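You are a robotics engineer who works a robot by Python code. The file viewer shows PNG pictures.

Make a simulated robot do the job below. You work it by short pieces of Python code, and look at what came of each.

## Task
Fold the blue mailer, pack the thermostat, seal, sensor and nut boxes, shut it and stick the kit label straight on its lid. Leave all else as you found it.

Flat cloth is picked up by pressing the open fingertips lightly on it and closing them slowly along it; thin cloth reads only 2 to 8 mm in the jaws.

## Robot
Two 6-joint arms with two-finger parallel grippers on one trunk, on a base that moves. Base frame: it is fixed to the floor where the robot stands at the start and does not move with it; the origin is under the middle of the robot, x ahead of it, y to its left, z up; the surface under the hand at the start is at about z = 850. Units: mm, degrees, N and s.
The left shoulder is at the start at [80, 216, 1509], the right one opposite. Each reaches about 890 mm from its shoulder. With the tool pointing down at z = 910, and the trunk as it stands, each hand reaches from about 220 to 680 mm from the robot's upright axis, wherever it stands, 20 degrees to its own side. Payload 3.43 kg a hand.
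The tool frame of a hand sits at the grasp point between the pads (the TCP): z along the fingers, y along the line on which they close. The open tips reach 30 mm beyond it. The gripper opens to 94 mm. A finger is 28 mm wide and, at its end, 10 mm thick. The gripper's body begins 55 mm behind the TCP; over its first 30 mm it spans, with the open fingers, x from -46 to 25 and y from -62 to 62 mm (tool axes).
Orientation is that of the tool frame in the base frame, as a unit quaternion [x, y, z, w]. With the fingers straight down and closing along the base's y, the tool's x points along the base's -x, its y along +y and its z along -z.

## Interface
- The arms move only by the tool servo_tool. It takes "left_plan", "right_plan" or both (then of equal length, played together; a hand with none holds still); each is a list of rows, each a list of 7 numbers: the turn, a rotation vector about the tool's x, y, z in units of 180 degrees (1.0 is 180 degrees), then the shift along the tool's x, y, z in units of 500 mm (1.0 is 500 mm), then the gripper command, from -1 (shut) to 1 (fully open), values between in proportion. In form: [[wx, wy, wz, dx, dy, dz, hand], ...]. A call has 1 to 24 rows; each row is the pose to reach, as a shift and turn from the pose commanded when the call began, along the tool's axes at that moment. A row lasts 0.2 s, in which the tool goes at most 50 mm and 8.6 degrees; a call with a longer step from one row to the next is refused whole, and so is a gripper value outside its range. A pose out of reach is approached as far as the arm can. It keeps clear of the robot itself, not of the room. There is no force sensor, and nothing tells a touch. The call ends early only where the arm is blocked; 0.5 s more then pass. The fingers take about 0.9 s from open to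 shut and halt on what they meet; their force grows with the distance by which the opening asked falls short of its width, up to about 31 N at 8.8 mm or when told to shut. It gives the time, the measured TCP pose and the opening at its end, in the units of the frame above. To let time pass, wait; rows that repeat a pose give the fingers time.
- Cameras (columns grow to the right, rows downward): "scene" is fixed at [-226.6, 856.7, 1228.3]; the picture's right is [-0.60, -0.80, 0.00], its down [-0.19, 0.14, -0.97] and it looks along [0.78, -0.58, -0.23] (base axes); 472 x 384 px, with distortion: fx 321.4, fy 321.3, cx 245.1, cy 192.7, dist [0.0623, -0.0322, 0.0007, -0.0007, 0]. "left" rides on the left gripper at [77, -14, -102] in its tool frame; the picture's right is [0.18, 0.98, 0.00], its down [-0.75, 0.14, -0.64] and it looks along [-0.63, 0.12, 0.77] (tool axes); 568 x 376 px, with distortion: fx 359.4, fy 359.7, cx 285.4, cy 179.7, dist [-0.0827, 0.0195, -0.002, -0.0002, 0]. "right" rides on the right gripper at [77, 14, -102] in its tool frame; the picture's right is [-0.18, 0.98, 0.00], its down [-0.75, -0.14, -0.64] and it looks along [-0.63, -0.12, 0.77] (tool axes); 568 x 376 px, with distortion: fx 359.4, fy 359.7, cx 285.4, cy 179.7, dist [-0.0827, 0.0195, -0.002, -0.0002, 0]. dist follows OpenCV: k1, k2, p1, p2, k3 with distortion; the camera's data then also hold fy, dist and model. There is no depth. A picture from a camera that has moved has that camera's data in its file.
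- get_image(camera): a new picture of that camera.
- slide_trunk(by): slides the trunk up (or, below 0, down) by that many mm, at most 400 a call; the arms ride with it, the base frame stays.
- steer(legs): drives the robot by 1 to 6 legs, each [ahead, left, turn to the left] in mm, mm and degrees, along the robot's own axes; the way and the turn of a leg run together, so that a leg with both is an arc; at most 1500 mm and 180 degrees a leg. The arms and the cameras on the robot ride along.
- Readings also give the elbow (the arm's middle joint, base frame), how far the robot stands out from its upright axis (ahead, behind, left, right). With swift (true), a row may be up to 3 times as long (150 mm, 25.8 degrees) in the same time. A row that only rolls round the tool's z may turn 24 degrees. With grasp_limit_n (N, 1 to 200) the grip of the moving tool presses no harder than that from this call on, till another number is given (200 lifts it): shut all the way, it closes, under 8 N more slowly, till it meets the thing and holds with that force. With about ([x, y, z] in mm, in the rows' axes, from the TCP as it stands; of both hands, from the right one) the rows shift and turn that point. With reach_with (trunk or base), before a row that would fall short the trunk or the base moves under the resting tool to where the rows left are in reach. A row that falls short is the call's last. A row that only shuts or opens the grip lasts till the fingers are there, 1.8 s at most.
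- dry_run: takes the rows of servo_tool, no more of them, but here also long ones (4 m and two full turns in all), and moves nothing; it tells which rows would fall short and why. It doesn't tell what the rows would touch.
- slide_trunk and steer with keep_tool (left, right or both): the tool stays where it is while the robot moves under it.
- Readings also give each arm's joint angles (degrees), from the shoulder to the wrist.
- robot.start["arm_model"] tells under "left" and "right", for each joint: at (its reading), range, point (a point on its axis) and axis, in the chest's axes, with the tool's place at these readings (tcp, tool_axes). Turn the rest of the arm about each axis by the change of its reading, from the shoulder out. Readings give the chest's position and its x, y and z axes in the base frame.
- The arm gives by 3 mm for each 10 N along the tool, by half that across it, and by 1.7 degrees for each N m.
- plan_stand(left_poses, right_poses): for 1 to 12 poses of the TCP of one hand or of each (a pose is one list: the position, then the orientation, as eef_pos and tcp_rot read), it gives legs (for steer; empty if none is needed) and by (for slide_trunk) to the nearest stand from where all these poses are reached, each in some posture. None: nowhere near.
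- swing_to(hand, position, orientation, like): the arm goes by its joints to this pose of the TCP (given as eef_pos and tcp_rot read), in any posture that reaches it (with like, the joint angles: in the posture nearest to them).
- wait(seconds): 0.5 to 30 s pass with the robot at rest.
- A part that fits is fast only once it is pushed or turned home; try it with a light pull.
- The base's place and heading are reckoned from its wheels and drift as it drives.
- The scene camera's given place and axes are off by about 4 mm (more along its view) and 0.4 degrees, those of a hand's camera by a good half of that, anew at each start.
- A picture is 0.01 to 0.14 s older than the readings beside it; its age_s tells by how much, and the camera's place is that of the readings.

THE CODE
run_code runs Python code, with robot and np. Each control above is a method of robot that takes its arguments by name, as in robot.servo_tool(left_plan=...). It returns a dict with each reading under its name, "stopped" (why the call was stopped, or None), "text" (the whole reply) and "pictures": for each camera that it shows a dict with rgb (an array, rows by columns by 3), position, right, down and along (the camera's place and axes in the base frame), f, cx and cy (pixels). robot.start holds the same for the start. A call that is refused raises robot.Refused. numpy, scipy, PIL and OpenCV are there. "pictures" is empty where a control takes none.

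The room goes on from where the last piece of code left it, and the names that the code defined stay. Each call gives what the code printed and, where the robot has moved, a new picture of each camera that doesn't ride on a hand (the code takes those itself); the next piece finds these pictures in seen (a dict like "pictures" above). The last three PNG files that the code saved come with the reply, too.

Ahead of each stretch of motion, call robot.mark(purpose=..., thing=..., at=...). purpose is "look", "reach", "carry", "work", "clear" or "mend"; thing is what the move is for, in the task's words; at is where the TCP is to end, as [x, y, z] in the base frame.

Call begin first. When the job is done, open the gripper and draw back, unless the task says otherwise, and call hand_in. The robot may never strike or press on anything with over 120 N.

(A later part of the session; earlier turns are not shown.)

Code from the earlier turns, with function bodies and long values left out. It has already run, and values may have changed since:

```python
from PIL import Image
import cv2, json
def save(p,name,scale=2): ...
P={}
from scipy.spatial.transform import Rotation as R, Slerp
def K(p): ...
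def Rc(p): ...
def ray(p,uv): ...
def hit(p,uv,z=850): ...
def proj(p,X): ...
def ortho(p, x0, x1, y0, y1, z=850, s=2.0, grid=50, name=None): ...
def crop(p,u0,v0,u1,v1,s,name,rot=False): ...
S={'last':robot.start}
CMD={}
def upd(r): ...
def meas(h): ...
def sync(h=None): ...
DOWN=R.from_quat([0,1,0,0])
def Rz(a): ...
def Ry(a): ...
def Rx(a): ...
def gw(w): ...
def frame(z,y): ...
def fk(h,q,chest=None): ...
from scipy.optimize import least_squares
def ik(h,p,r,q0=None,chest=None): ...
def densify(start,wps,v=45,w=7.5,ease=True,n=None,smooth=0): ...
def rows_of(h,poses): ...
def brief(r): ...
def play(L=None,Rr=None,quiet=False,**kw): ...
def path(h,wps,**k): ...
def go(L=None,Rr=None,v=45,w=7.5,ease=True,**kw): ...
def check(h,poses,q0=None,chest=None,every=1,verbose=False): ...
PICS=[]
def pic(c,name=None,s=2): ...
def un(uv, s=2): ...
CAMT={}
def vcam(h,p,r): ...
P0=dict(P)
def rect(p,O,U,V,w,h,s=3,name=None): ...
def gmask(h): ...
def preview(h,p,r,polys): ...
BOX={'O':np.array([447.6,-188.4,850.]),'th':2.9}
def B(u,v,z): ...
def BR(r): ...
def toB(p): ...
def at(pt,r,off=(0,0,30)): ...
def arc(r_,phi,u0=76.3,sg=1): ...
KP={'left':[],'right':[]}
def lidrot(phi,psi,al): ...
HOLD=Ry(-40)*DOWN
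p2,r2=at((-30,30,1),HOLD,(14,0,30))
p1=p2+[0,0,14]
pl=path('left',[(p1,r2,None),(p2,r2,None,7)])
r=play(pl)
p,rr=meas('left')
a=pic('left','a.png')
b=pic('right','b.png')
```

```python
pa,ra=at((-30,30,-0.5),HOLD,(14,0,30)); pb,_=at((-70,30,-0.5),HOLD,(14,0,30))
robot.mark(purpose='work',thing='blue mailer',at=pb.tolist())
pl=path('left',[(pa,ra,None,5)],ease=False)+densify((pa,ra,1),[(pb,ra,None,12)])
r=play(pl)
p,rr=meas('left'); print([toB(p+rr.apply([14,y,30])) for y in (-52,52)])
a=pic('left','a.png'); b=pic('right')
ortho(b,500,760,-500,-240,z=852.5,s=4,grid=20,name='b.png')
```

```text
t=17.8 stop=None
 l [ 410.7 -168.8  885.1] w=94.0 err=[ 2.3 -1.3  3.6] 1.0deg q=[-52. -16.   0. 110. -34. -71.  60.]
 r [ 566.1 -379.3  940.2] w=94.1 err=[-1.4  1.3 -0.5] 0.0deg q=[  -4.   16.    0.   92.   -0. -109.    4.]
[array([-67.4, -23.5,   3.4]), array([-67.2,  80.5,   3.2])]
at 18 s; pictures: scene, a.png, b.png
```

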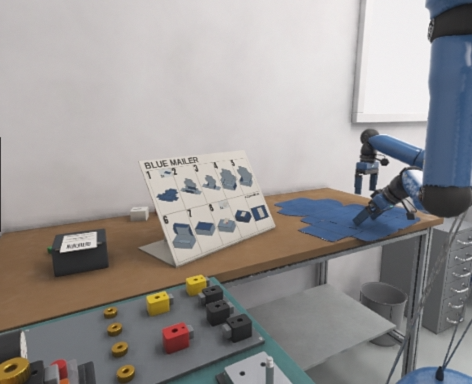

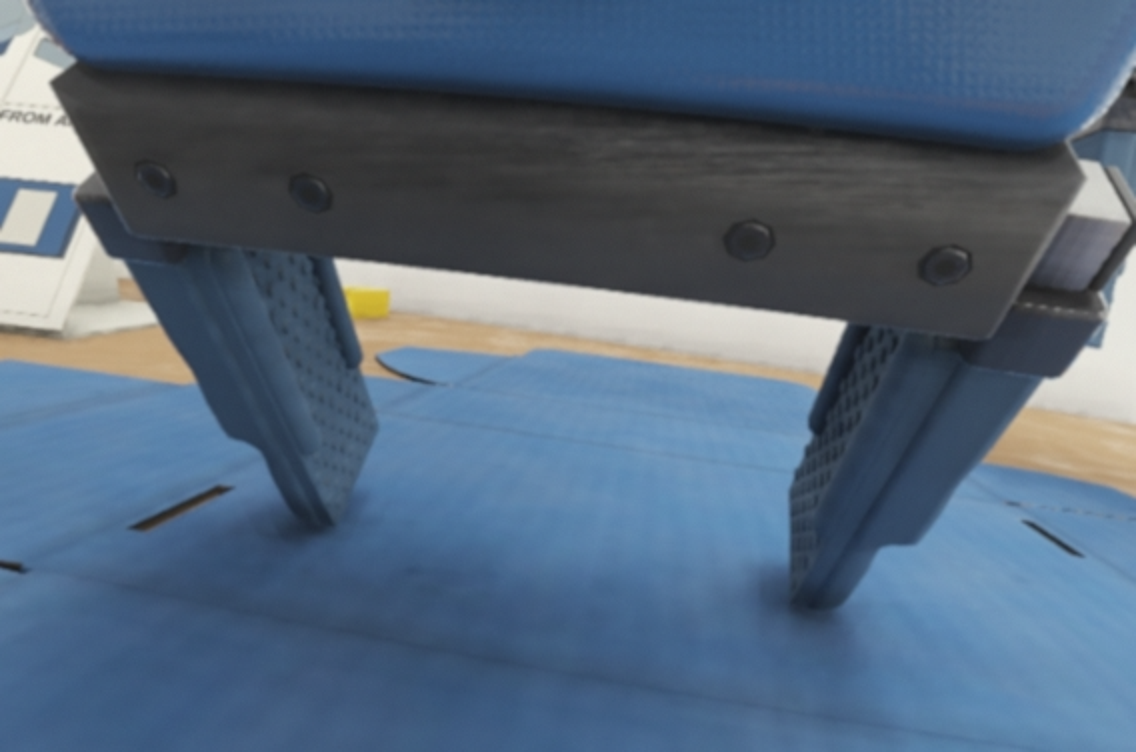

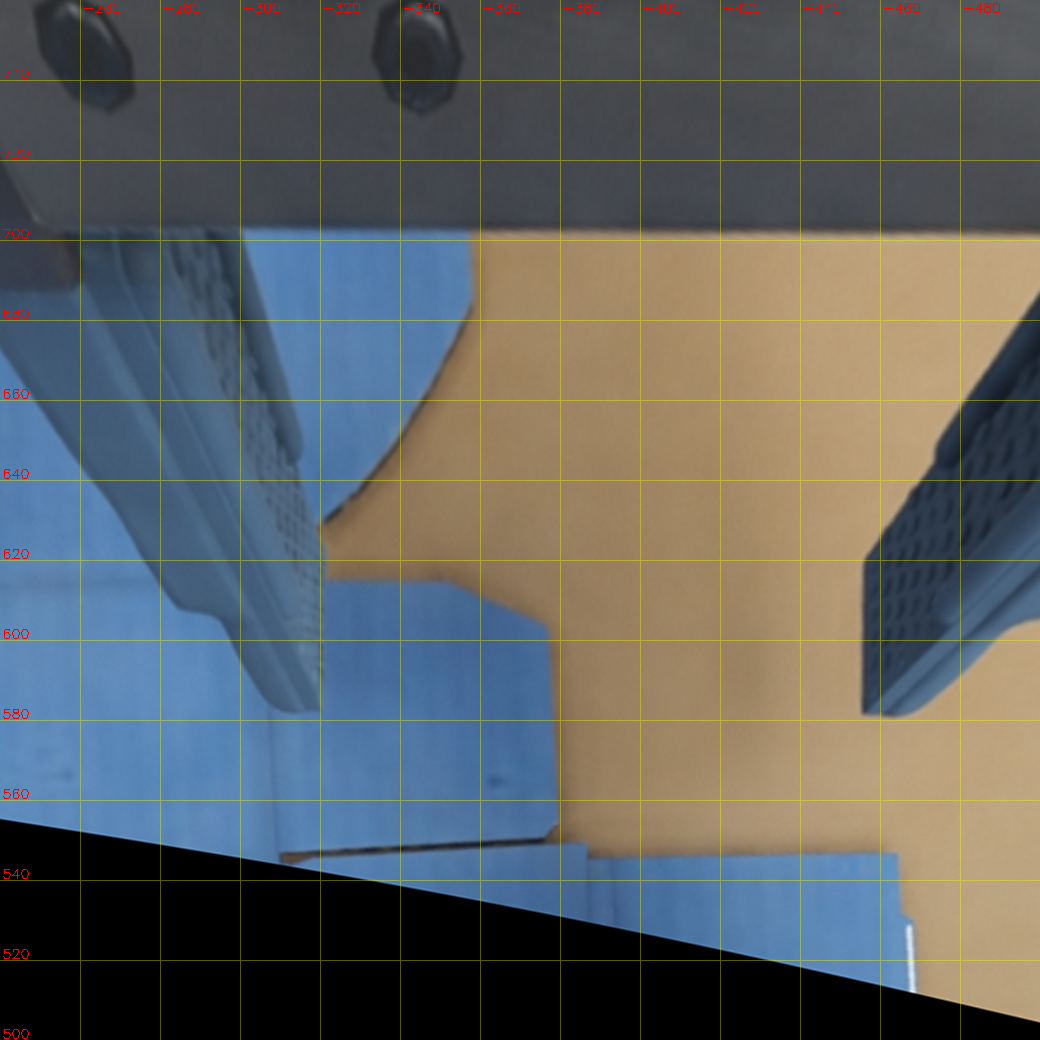

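```python
def draw(p,polys,s=3,box=None,name=None,rot=True,col=(255,0,0),pts=None):
    im=cv2.resize(p['rgb'],None,fx=s,fy=s,interpolation=cv2.INTER_CUBIC); ov=im.copy()
    for pl_ in polys:
        pl_=np.array(pl_,float); q=np.vstack([np.linspace(pl_[i],pl_[(i+1)%len(pl_)],8) for i in range(len(pl_))])
        uv=proj(p,q); Xc=(q-p['position'])@Rc(p); ok=(Xc[:,2]>5)&((Xc[:,0]**2+Xc[:,1]**2)<1.6*Xc[:,2]**2)
        for i in range(len(q)-1):
            if ok[i] and ok[i+1]: cv2.line(ov,tuple((((uv[i]+.5)*s-.5)*16).astype(int).tolist()),tuple((((uv[i+1]+.5)*s-.5)*16).astype(int).tolist()),col,1,cv2.LINE_AA,4)
    im=cv2.addWeighted(ov,.7,im,.3,0)
    if box: im=im[int(box[1]*s):int(box[3]*s),int(box[0]*s):int(box[2]*s)]
    if rot: im=im[::-1,::-1]
    if name: Image.fromarray(np.ascontiguousarray(im)).save(name)
    return im
def padpolys(h,w=None):
    p,rr=meas(h); w=w or S['last'][h+'_gripper_width']
    return [p+rr.apply([[14,sg*w/2,30],[-14,sg*w/2,30],[-14,sg*w/2,-55],[14,sg*w/2,-55]]) for sg in(1,-1)]+[p+rr.apply([[14,sg*w/2,30],[14,sg*(w/2+10),30],[14,sg*(w/2+10),0],[14,sg*w/2,0]]) for sg in(1,-1)]
draw(P['left'],padpolys('left'),4,(120,50,460,260),'a.png'); draw(P['right'],padpolys('right'),4,(120,50,460,260),'b.png');
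```

```text
at 18 s; pictures: a.png, b.png
```

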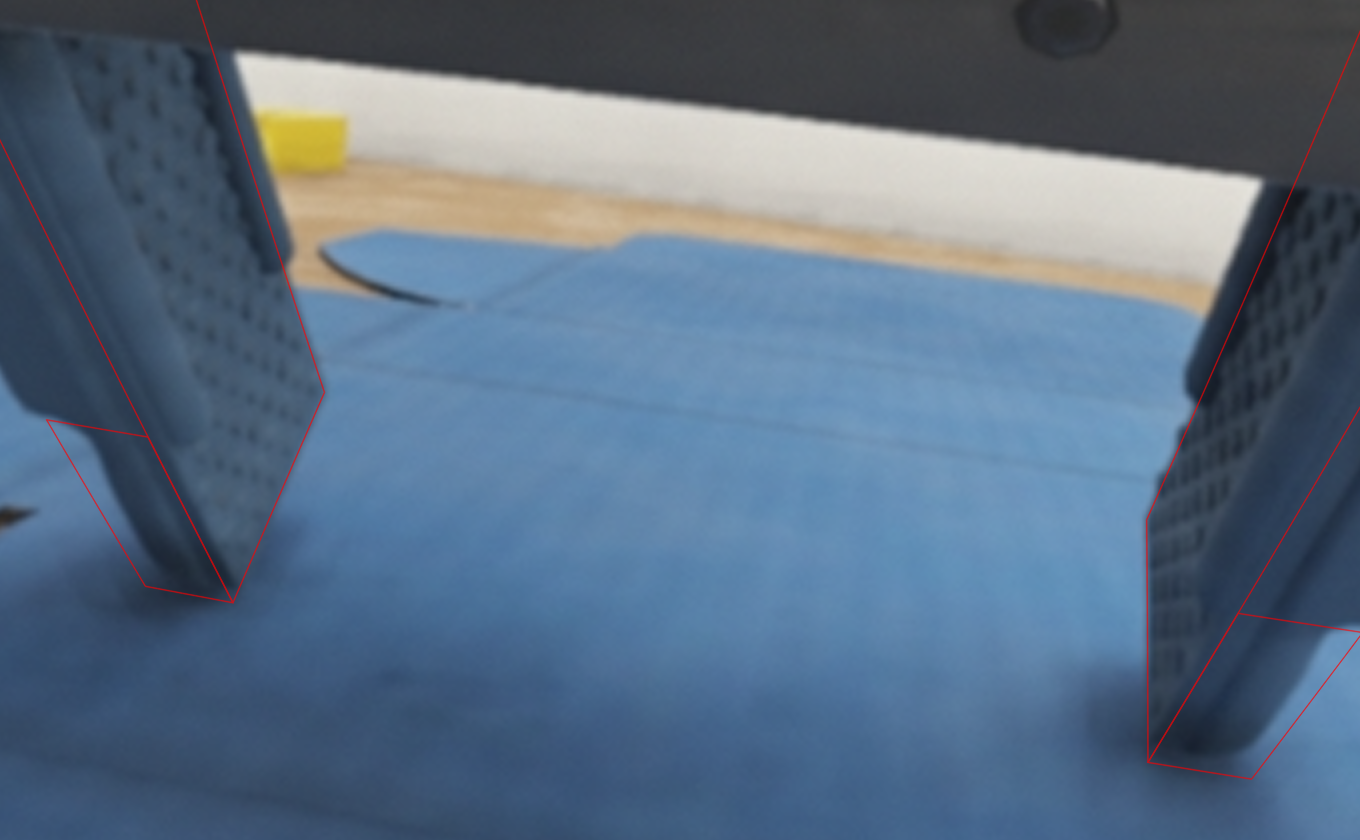

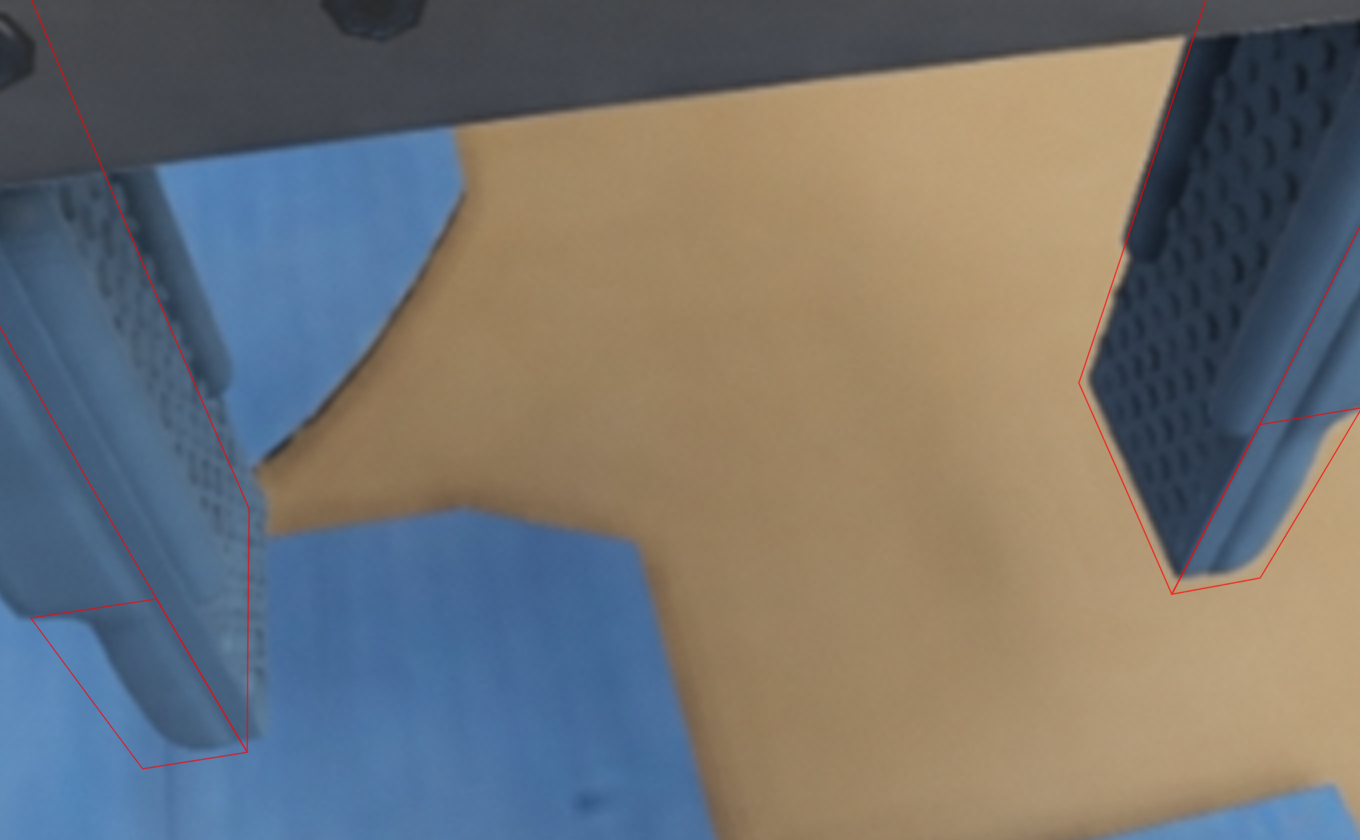

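```python
for h in ['left','right']:
    r=robot.get_image(camera=h); pp=r['pictures'][h]
    print(h,[k for k in r.keys()])
    p,rr=meas(h); print(rr.inv().apply(pp['position']-p)); 
    with np.printoptions(precision=4): print(rr.inv().as_matrix()@Rc(pp))
a=draw(P0['left'],[],6,(130,55,230,155),rot=False); b=draw(P0['left'],[],6,(350,90,450,190),rot=False)
c=draw(P['right'],[],6,(130,90,230,190),rot=False); d=draw(P['right'],[],6,(350,55,450,155),rot=False)
Image.fromarray(np.vstack([np.hstack([a,b]),np.hstack([c,d])])).save('a.png')
```

```text
left ['stopped', 'text', 'taken', 'pictures']
[  76.3  -14.5 -103.2]
[[ 0.1861 -0.7546 -0.6293]
 [ 0.9825  0.1415  0.121 ]
 [-0.0023 -0.6409  0.7677]]
right ['stopped', 'text', 'taken', 'pictures']
[  76.6   15.  -101.3]
[[-0.1831 -0.754  -0.6309]
 [ 0.9831 -0.1392 -0.1192]
 [ 0.0021 -0.642   0.7667]]
at 18 s; pictures: a.png
```

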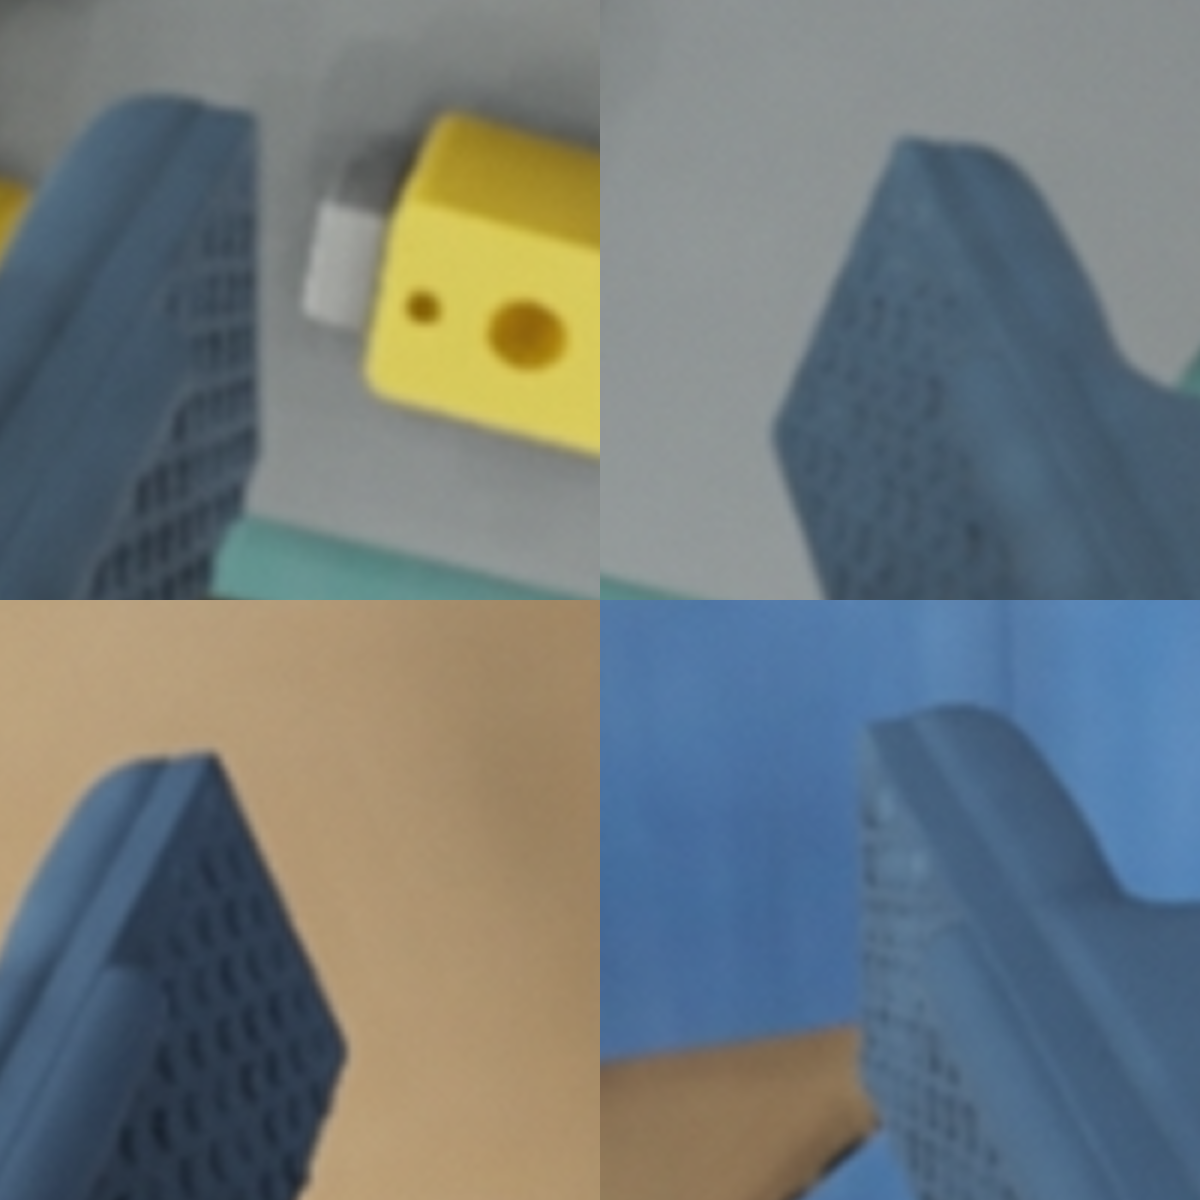

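```python
def px6(X,Y,u0,v0): return [u0+(X+.5)/6-.5, v0+(Y+.5)/6-.5]
obsL=np.array([px6(257,113,130,55),px6(261,460,130,55),px6(300,136,350,90),px6(172,432,350,90)]+list(un([[155,179],[310,191],[749,241],[945,265]])))
obsR=np.array([px6(217,152,130,90),px6(347,452,130,90),px6(264,123,350,55),px6(259,480,350,55)]+list(un([[205,256],[403,231],[842,183],[995,169]])))
NOM={}
for h,sg in (('left',-1),('right',1)):
    M=(CAMT['left'][1]+np.array([[1],[-1],[1]])*CAMT['right'][1]*np.array([-1,1,1]))/2
    if h=='right': M=np.array([[1],[-1],[1]])*M*np.array([-1,1,1])
    NOM[h]=(np.array([76.5,14.3*sg,-102.]),R.from_matrix(M).as_matrix())
def tcam(h,x):
    c=dict(P[h]); M=NOM[h][1]; c['position']=NOM[h][0]+M@x[:3]; c['right'],c['down'],c['along']=(M@R.from_rotvec(np.radians(x[3:6])).as_matrix()).T; return c
def res(x):
    hw,zt,bz,y1,y2,bx=x[12:]
    X=[[hw,-47.05,zt],[-hw,-47.05,zt],[hw,47.05,zt],[-hw,47.05,zt],[bx,y1,bz],[bx,y2,bz],[bx,-y2,bz],[bx,-y1,bz]]
    return np.r_[((proj(tcam('left',x[:6]),X)-obsL)/0.5).ravel(),((proj(tcam('right',x[6:12]),X)-obsR)/0.5).ravel(),x[:3]/1.3,x[3:6]/.2,x[6:9]/1.3,x[9:12]/.2,(hw-14)/1,(zt-30)/.7,(bx-25)/5]
s_=least_squares(res,np.r_[np.zeros(12),14,30,-62,40,22,20])
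with np.printoptions(precision=2): print(s_.x,'\n',s_.fun)
COR={'left':s_.x[:6],'right':s_.x[6:12]}
def fix(c,p):
    if c not in COR or p.get('fixed'): return p
    q=dict(p); M=Rc(p); x=COR[c]; q['position']=p['position']+M@x[:3]; q['right'],q['down'],q['along']=(M@R.from_rotvec(np.radians(x[3:6])).as_matrix()).T; q['fixed']=True; return q
def pic(c,name=None,s=2):
    r=robot.get_image(camera=c); p=fix(c,r['pictures'][c]); P[c]=p; PICS.append((c,p))
    if name:
        im=Image.fromarray(p['rgb']); im=im.resize((int(im.width*s),int(im.height*s)),Image.BICUBIC)
        if c!='scene': im=im.rotate(180)
        im.save(name)
    return p
# ---- mailer model
DD,WW,HH=76.3,116,74.5
ANG0=dict(F=0,Bk=0,Lid=0,Tuck=0,FlL=0,FlR=0,eFL=0,eFR=0,eBL=0,eBR=0,oL=0,oR=0,s1L=0,s2L=0,s1R=0,s2R=0)
ZH=1.5
def hinge(pt,axis,ang):
    Rr=R.from_rotvec(np.array(axis,float)*np.radians(ang)); pt=np.array([pt[0],pt[1],ZH])
    return lambda X: Rr.apply(np.array(X,float)-pt)+pt
def mailer(A,zs=3.0,world=True):
    a=dict(ANG0); a.update(A); out={}
    def Z(l): return np.c_[np.array(l,float),np.full(len(l),zs)]
    out['base']=Z([[-DD,-WW],[DD,-WW],[DD,WW],[-DD,WW]])
    hF=hinge((-DD,0),(0,1,0),a['F']); hB=hinge((DD,0),(0,-1,0),a['Bk']); hL=hinge((150.8,0),(0,-1,0),a['Lid']); hT=hinge((299.7,0),(0,-1,0),a['Tuck'])
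    out['F']=hF(Z([[-DD,-114.5],[-DD,114.5],[-150.5,114.5],[-150.5,10],[-141,0],[-150.5,-10],[-150.5,-114.5]]))
    out['Bk']=hB(Z([[DD,-114.5],[DD,114.5],[150.8,114.5],[150.8,-114.5]]))
    out['Lid']=hB(hL(Z([[150.8,-107],[150.8,107],[299.7,107],[299.7,-107]])))
    out['Tuck']=hB(hL(hT(Z([[299.7,-103],[299.7,103],[352,103],[364,97],[367.7,85],[367.7,-85],[364,-97],[352,-103]]))))
    for n,sg in (('L',1),('R',-1)):
        ear=np.array([[79,114.5],[79,182],[83,186],[134,186],[146,162],[148,114.5]])
        out['eB'+n]=hB(hinge((0,sg*114.5),(sg,0,0),a['eB'+n])(Z(ear*[1,sg])))
        out['eF'+n]=hF(hinge((0,sg*114.5),(sg,0,0),a['eF'+n])(Z(ear*[-1,sg])))
        out['Fl'+n]=hB(hL(hinge((0,sg*107),(sg,0,0),a['Fl'+n])(Z(np.array([[152,107],[160,128],[184,153],[218,171.4],[272,171.4],[294,107]])*[1,sg]))))
        ho=hinge((0,sg*WW),(sg,0,0),a['o'+n]); h1=hinge((0,sg*191.5),(sg,0,0),a['s1'+n]); h2=hinge((0,sg*198.5),(sg,0,0),a['s2'+n])
        out['o'+n]=ho(Z(np.array([[-77.3,WW],[77.3,WW],[77.3,191.5],[-77.3,191.5]])*[1,sg]))
        out['i'+n]=ho(h1(h2(Z(np.array([[-73,198.5],[73,198.5],[70,270.5],[54,270.5],[52,273],[28,273],[26,270.5],[-26,270.5],[-28,273],[-52,273],[-54,270.5],[-70,270.5]])*[1,sg]))))
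        for k in (1,-1): out['slot%s%d'%(n,k)]=Z(np.array([[24.5,112.5],[55.5,112.5],[55.5,108],[24.5,108]])*[k,sg])
    if world: out={k:BOX['O']+Rz(BOX['th']).apply(v) for k,v in out.items()}
    return out
def over(p,A,name,s=2.5,box=None,rot=True,extra=[]): return draw(p,list(mailer(A).values())+extra,s,box,name,rot)
BOX['O']=np.array([456.5,-194.5,850.]); BOX['th']=2.3
a=pic('left'); b=pic('right')
over(a,{},'a.png'); over(b,{},'b.png');
```

```text
[  0.43  -0.67  -1.48  -0.06  -0.09   0.11   1.93  -1.17  -1.13   0.19   0.03  -0.04  13.53  30.24 -62.41  38.4   21.08  24.29] 
 [-0.38 -0.29 -0.45 -0.16  0.71 -0.58 -0.23  1.46 -0.02  0.83 -0.   -1.41 -0.05  0.72  0.24 -0.32 -0.57 -0.26  0.91  0.25 -1.06  1.28  0.81 -1.92 -0.29  0.16
  0.58  0.36  0.45 -0.18 -0.66 -0.22  0.33 -0.51 -1.14 -0.29 -0.46  0.54  1.48 -0.9  -0.87  0.97  0.13 -0.18 -0.47  0.34 -0.14]
at 18 s; pictures: a.png, b.png
```

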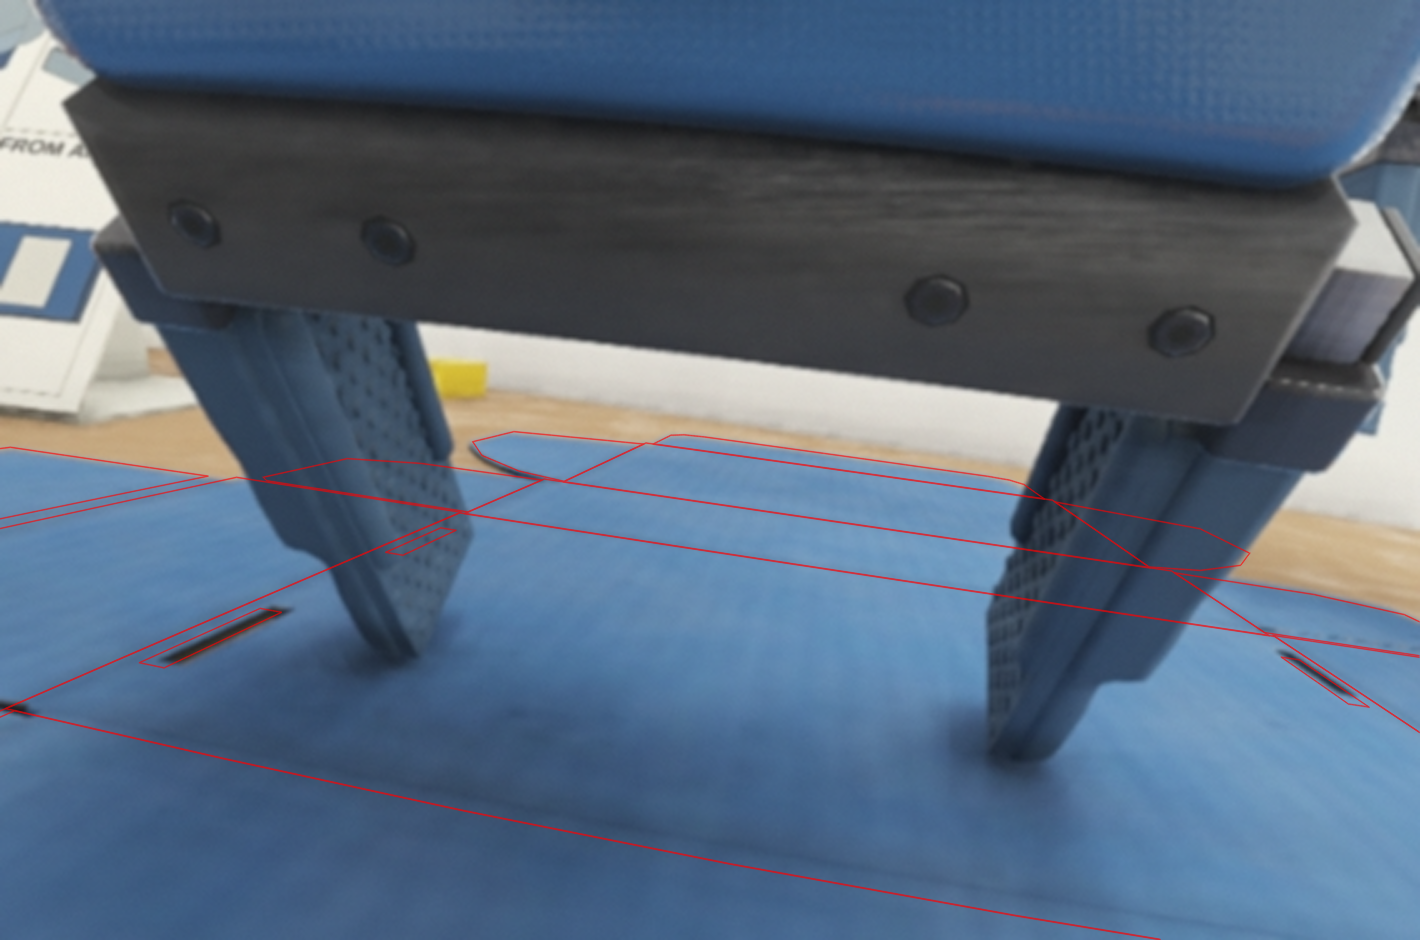

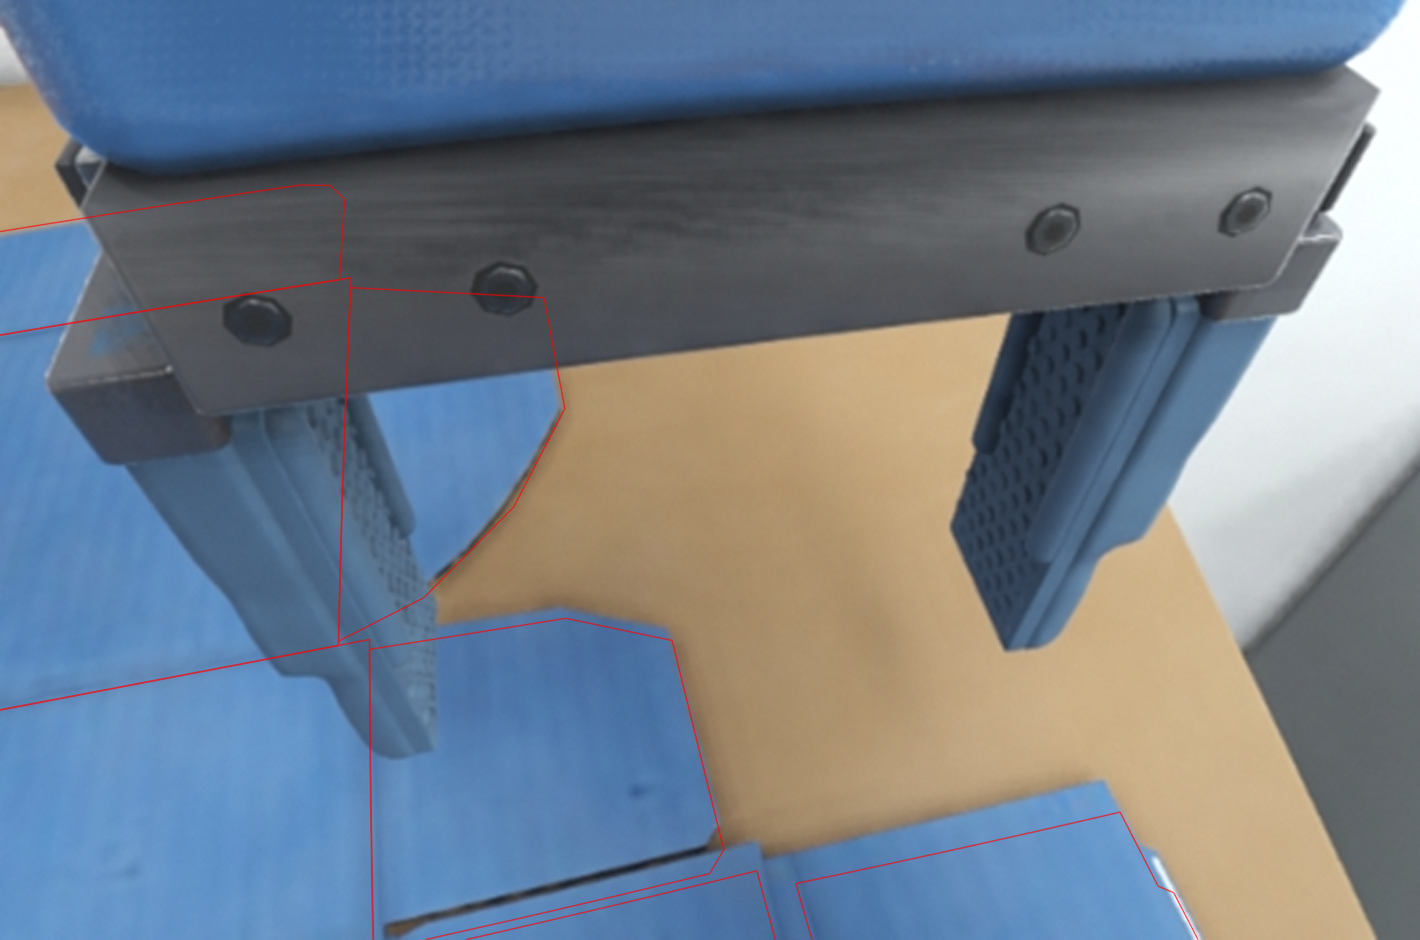

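```python
def fitbox(obs,freez=False,prior=None):
    """obs: list of (pic, raw uv, box point)"""
    def f(x):
        out=[]
        for p,uv,X in obs:
            W=np.array([x[0],x[1],BOX['O'][2]+(x[3] if freez else 0)])+Rz(x[2]).apply(X)
            out.append(proj(p,W)[0]-np.ravel(uv))
        o=np.ravel(out)
        if prior: o=np.r_[o,(x[2]-BOX['th'])/prior]
        return np.r_[o,x[3]*0.2]
    s=least_squares(f,[BOX['O'][0],BOX['O'][1],BOX['th'],0],loss='soft_l1')
    BOX['O']=np.array([s.x[0],s.x[1],BOX['O'][2]+(s.x[3] if freez else 0)]); BOX['th']=s.x[2]
    print('box',np.round(s.x,2),'res',np.round(s.fun,1))
ob=[(b,un(uv,2.5),X) for uv,X in [((385,928),(78.3,-115.5,3)),((757,843),(77.5,-193,3)),((1104,781),(70,-270.5,3)),((562,405),(218,-171.4,3))]]
ob+=[(a,un(uv,2.5),X) for uv,X in [((170,660),(-55.5,110.3,3)),((283,609),(-24.5,110.3,3)),((1350,695),(-55.5,-110.3,3)),((1285,652),(-24.5,-110.3,3))]]
fitbox(ob)
TA=(0,-47,30)
p1,r1=at((240,-179,9),Rx(3.5)*DOWN,TA)
pl=path('right',[(p1+[-25,-8,22],r1,None),(p1,r1,None,25)]); check('right',pl)
robot.mark(purpose='reach',thing='back wall and lid of the mailer',at=p1.tolist())
play(None,pl)
b=pic('right'); over(b,{},'b.png',extra=padpolys('right'))
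p,rr=meas('right'); print(toB(p+rr.apply(TA)))
```

```text
box [ 488.9 -167.6   -4.8    0. ] res [ 36.2  20.6  34.6  -0.6  25.1 -22.2   0.7   8.4  -6.1  38.6  -1.2  28.7  -2.4 -49.7  -0.6 -35.2   0. ]
right worst 0.0 min [  -8.   19.    0.   19.    1. -107.    5.] max [ -4.  53.   0.  87.   4. -71.  11.] maxstep 16.0
t=19.3 stop=None
 l [ 409.7 -168.6  884.4] w=94.0 err=[ 1.3 -1.1  2.9] 0.6deg q=[-52. -16.   0. 110. -34. -71.  59.]
 r [ 713.4 -318.8  893.7] w=94.1 err=[-3.4  2.4  1.9] 0.5deg q=[ -8.  52.   0.  23.   3. -74.  11.]
[ 236.7 -177.    11. ]
at 19 s; pictures: scene, b.png
```

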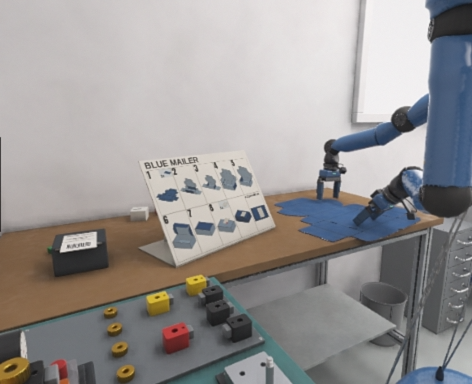

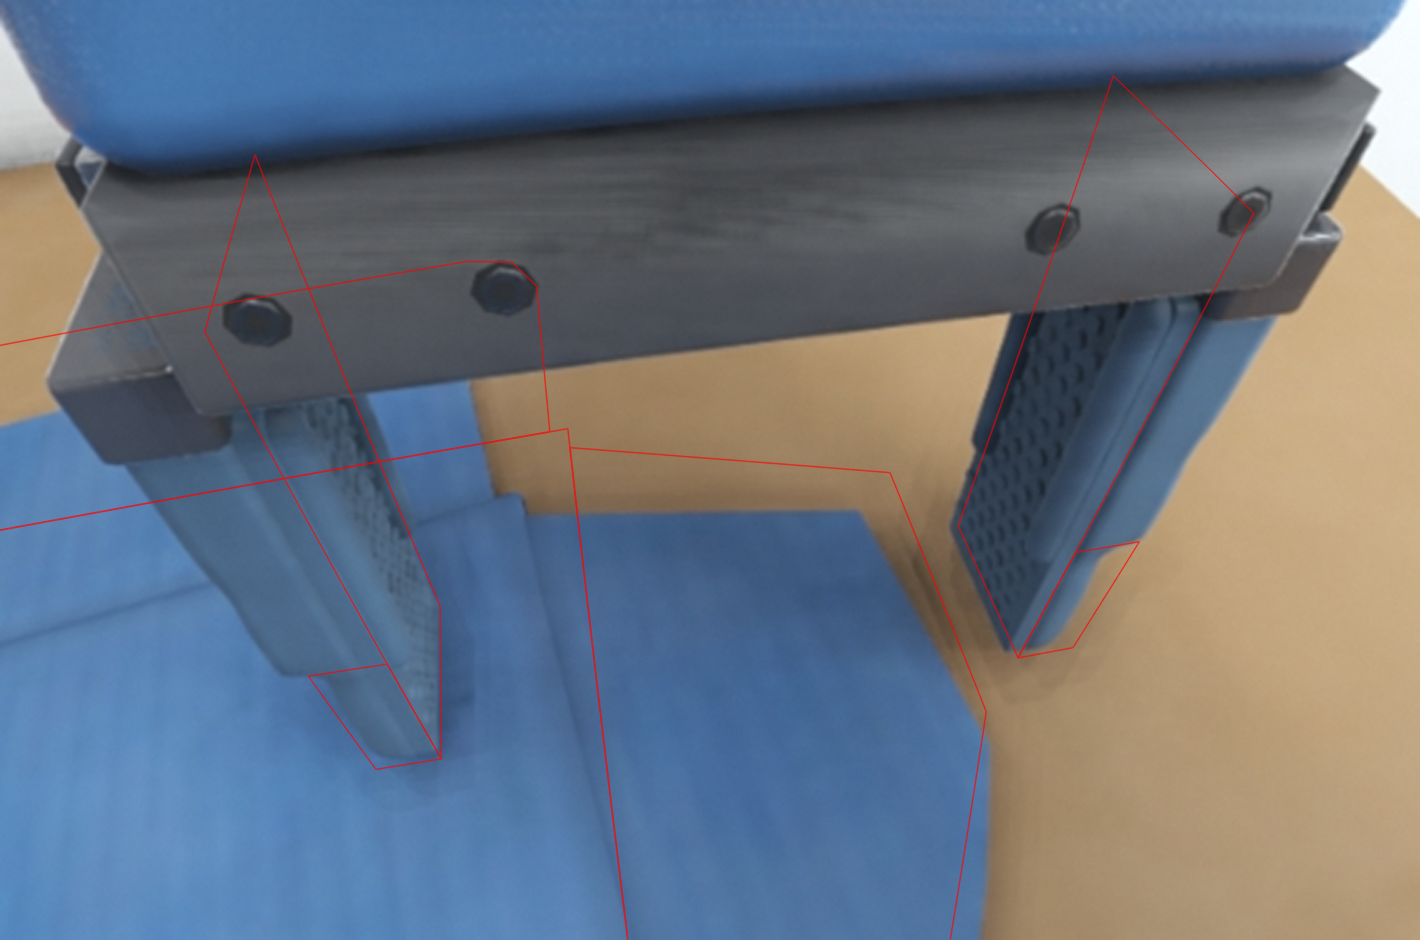

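```python
BOX['O']=np.array([456.5,-194.5,850.]); BOX['th']=2.3
for p_,uv,X in ob: print(uv,proj(p_,B(*X)),p_['position'])
r=robot.wait(seconds=0.5); upd(r); brief(r)
for h in ['left','right']:
    pp=robot.get_image(camera=h)['pictures'][h]
    p,rr=meas(h)
    with np.printoptions(precision=4): print(rr.inv().apply(pp['position']-p),'\n',rr.inv().as_matrix()@Rc(pp))
```

```text
[[413.3   4.1]] [[416.  -6.]] [ 488.3 -361.3 1041.4]
[[264.5  38.1]] [[262.   28.3]] [ 488.3 -361.3 1041.4]
[[125.7  62.9]] [[119.5  50.7]] [ 488.3 -361.3 1041.4]
[[342.5 213.3]] [[341.6 212.1]] [ 488.3 -361.3 1041.4]
[[499.3 111.3]] [[506.9 109.4]] [ 284.6 -188.7  912.5]
[[454.1 131.7]] [[459.3 131.4]] [ 284.6 -188.7  912.5]
[[27.3 97.3]] [[-111.9    0.1]] [ 284.6 -188.7  912.5]
[[ 53.3 114.5]] [[-41.5  48.2]] [ 284.6 -188.7  912.5]
t=19.8 stop=None
 l [ 409.7 -168.6  884.4] w=94.0 err=[ 1.3 -1.1  2.9] 0.6deg q=[-52. -16.   0. 110. -34. -71.  59.]
 r [ 713.2 -319.   893.6] w=94.1 err=[-3.6  2.2  1.8] 0.3deg q=[ -8.  51.   0.  24.   3. -74.  11.]
[  76.9021  -14.9191 -102.6325] 
 [[ 0.1836 -0.7525 -0.6325]
 [ 0.983   0.14    0.1187]
 [-0.0008 -0.6436  0.7654]]
[  75.7346   14.8013 -101.4204] 
 [[-0.1815 -0.755  -0.6301]
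 [ 0.9833 -0.1394 -0.1162]
 [-0.     -0.6408  0.7678]]
at 20 s; pictures: scene
```

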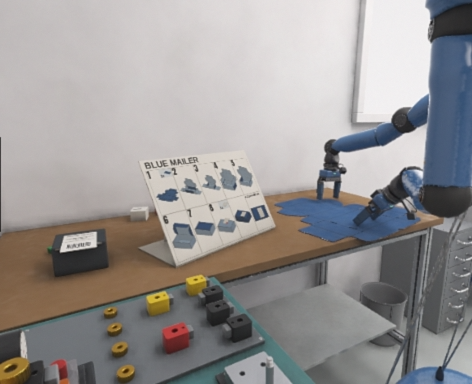

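```python
GIV={'left':([[75.9,-13.2,-103],[76.3,-14.5,-103.2],[76.9,-14.9,-102.6]],[CAMT['left'][1],[[0.1861,-0.7546,-0.6293],[0.9825,0.1415,0.121],[-0.0023,-0.6409,0.7677]],[[0.1836,-0.7525,-0.6325],[0.983,0.14,0.1187],[-0.0008,-0.6436,0.7654]]]),
'right':([[76,15.6,-101.4],[76.6,15,-101.3],[75.7,14.8,-101.4]],[CAMT['right'][1],[[-0.1831,-0.754,-0.6309],[0.9831,-0.1392,-0.1192],[0.0021,-0.642,0.7667]],[[-0.1815,-0.755,-0.6301],[0.9833,-0.1394,-0.1162],[0,-0.6408,0.7678]]])}
TRUE={}
for h,x in (('left',s_.x[:6]),('right',s_.x[6:12])):
    c=tcam(h,x); TRUE[h]=(c['position'],Rc(c))
    gp=np.mean(GIV[h][0],0); gM=R.from_matrix(np.array([np.array(m) for m in GIV[h][1]])).mean().as_matrix()
    COR[h]=np.r_[gM.T@(c['position']-gp),np.degrees(R.from_matrix(gM.T@Rc(c)).as_rotvec())]
    CAMT[h]=TRUE[h]
    with np.printoptions(precision=2): print(h,COR[h])
def tcp_of(h,p):
    rr=R.from_matrix(Rc(p)@TRUE[h][1].T); return p['position']-rr.apply(TRUE[h][0]),rr
sync('right')
a=pic('left'); b=pic('right')
ob=[(b,un(uv,2.5),X) for uv,X in [((861,511),(272,-171.4,3)),((990,742),(218,-171.4,3)),((522,494),(299.7,-107,3))]]
ob+=[(a,un(uv,2.5),X) for uv,X in [((170,660),(-55.5,110.3,3)),((283,609),(-24.5,110.3,3)),((1350,695),(24.5,-110.3,3)),((1285,652),(55.5,-110.3,3))]]
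fitbox(ob)
over(b,{},'b.png',extra=padpolys('right'))
p,rr=meas('right'); print(toB(p+rr.apply(TA)),(BR(Rx(3.5)*DOWN)*rr.inv()).as_rotvec(degrees=True))
print([toB(x) for x in hit(b,un([[861,511],[990,742],[925,627]],2.5),853)])
```

```text
left [ 0.35 -1.38 -0.86 -0.08 -0.11  0.09]
right [ 1.04 -0.95 -1.76  0.14 -0.06  0.03]
box [ 457.8 -197.1    3.     0. ] res [ 0.7  3.1 -1.8 -0.   0.8  0.4  1.2  0.9  0.4  2.4 -3.9  1.3 -2.1  2.2  0. ]
[ 242.4 -179.7   10.9] [ 0.2 -0.1  8. ]
[array([ 270.1, -170.9,    3. ]), array([ 218.3, -170.7,    3. ]), array([ 241.8, -170.6,    3. ])]
at 20 s; pictures: b.png
```

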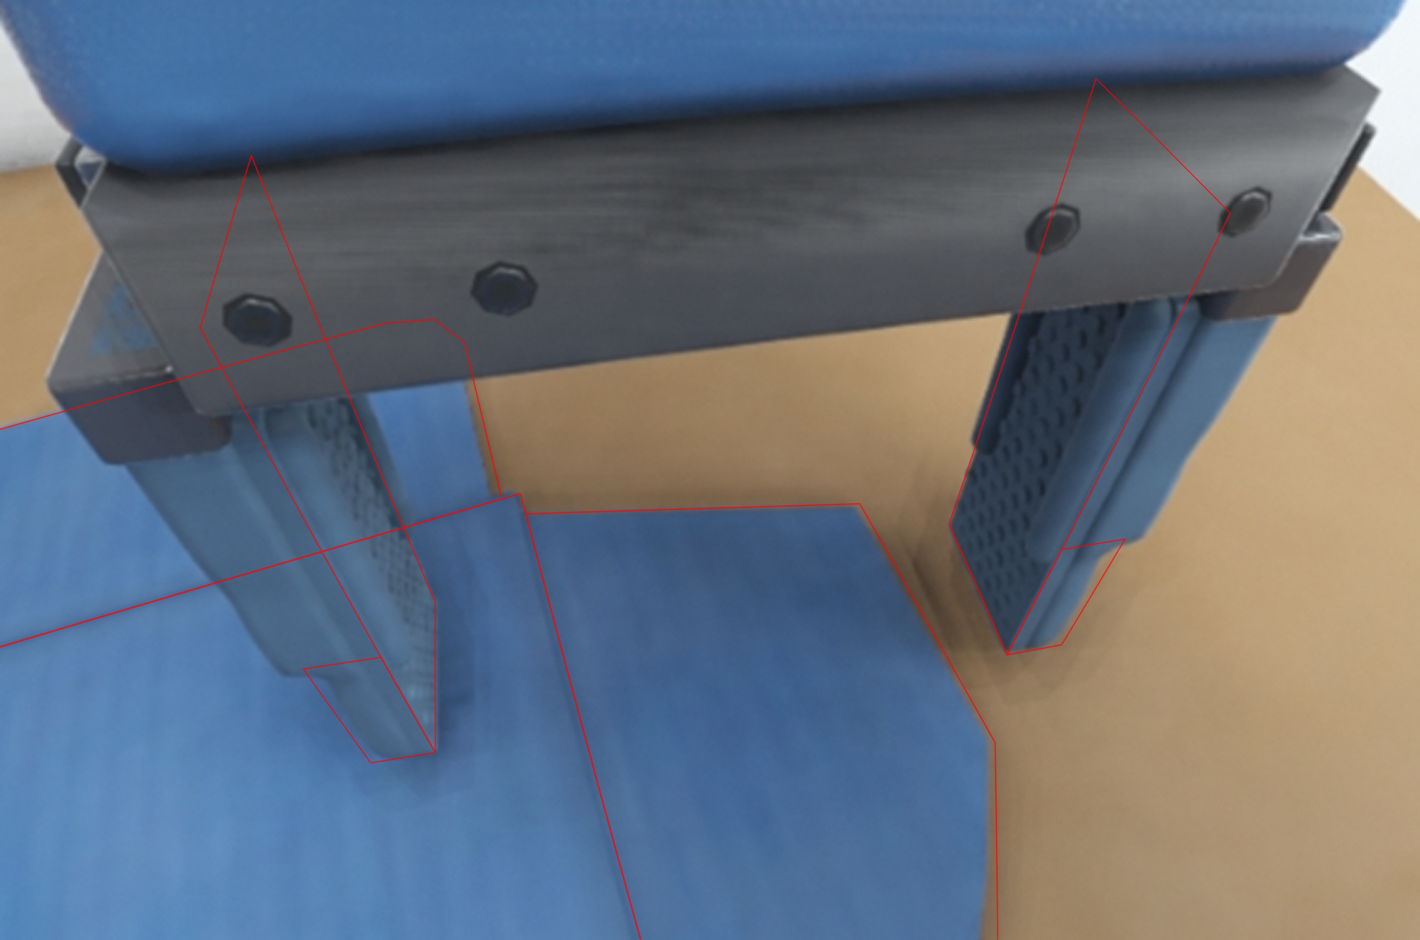

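```python
def tip(h,off):
    p,rr=meas(h); return toB(p+rr.apply(off))
p1,r1=at((240,-175,-0.3),Rx(3.5)*DOWN,TA)
robot.mark(purpose='reach',thing='back wall and lid of the mailer',at=p1.tolist())
go(L=[(CMD['left'][0]+[0,0,-1.8],None,None)],Rr=[(p1+[0,0,3],r1,None,10),(p1,r1,None,3)])
print(tip('right',TA),tip('right',(0,47,30)),tip('left',(14,0,30)))
b=pic('right'); over(b,{},'b.png',s=5,box=(100,60,330,220),extra=padpolys('right')); print(toB(tcp_of('right',b)[0]+tcp_of('right',b)[1].apply(TA)))
```

```text
t=21.2 stop=None
 l [ 409.4 -168.5  884.4] w=94.0 err=[ 1.  -1.   4.7] 1.0deg q=[-52. -16.   0. 110. -34. -71.  60.]
 r [ 707.2 -315.3  883. ] w=93.8 err=[ 3.  -0.9  0.5] 0.3deg q=[ -8.  50.   0.  25.   4. -74.   4.]
[ 243.2 -176.     0.2] [243.  -82.2   6. ] [-37.7  30.9   2.6]
[ 241.6 -176.3    1. ]
at 21 s; pictures: scene, b.png
```

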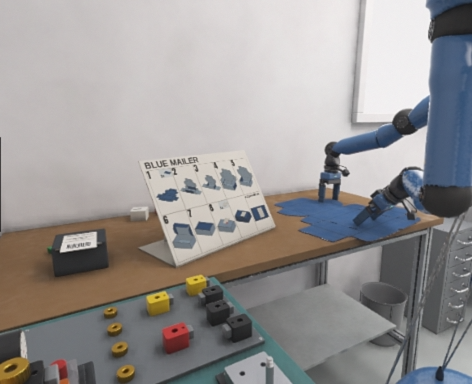

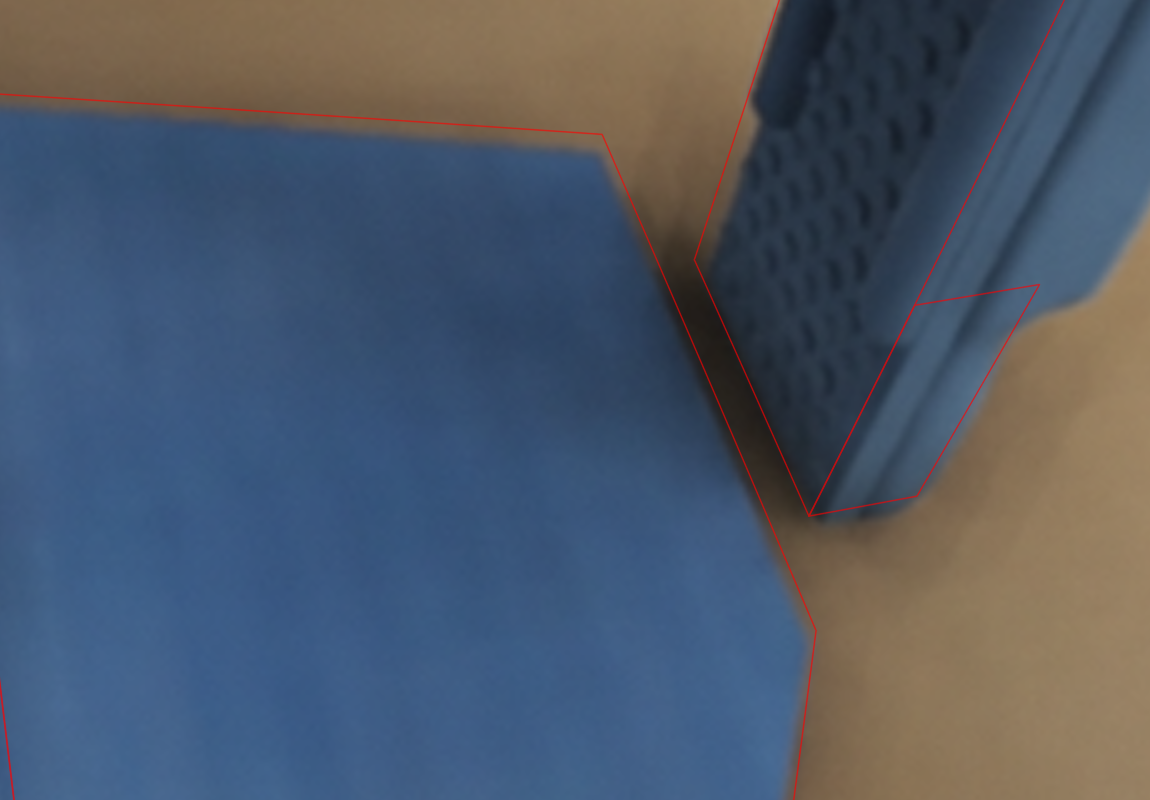

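```python
E=-170.7; L_=64
def sc_pose(h,intf,al,u=240):
    s=L_-np.sqrt(L_**2-h*h)+intf
    return at((u,E+s,h),Rx(al)*DOWN,TA)
pl=[sc_pose(0.1,-2,3.5),sc_pose(0.1,0.5,3.5),sc_pose(0.1,2,3.5),sc_pose(0.6,2.2,3.7),sc_pose(3,2.2,5.5),sc_pose(7,2.3,8),sc_pose(12,2.4,11.5),sc_pose(17,2.5,15),sc_pose(21,2.6,17.5),sc_pose(22,2.6,18)]
pl=[(p,r,1.0) for p,r in pl]
robot.mark(purpose='work',thing='back wall and lid of the mailer',at=pl[-1][0].tolist())
play(None,pl)
print(tip('right',TA),tip('left',(14,0,30)))
b=pic('right'); over(b,{'FlR':20},'b.png',extra=padpolys('right')); a=pic('left'); over(a,{'FlR':20},'a.png');
```

```text
t=23.5 stop=None
 l [ 409.5 -168.9  885.3] w=94.0 err=[ 1.1 -1.4  5.6] 0.9deg q=[-52. -16.   0. 110. -34. -71.  60.]
 r [ 705.1 -315.2  913.4] w=94.0 err=[ 1.  -1.9 -1.7] 0.5deg q=[ -3.  45.   0.  38.  18. -83.  -3.]
[ 241.2 -166.4   20.5] [-37.7  30.7   3.5]
at 24 s; pictures: scene, b.png, a.png
```

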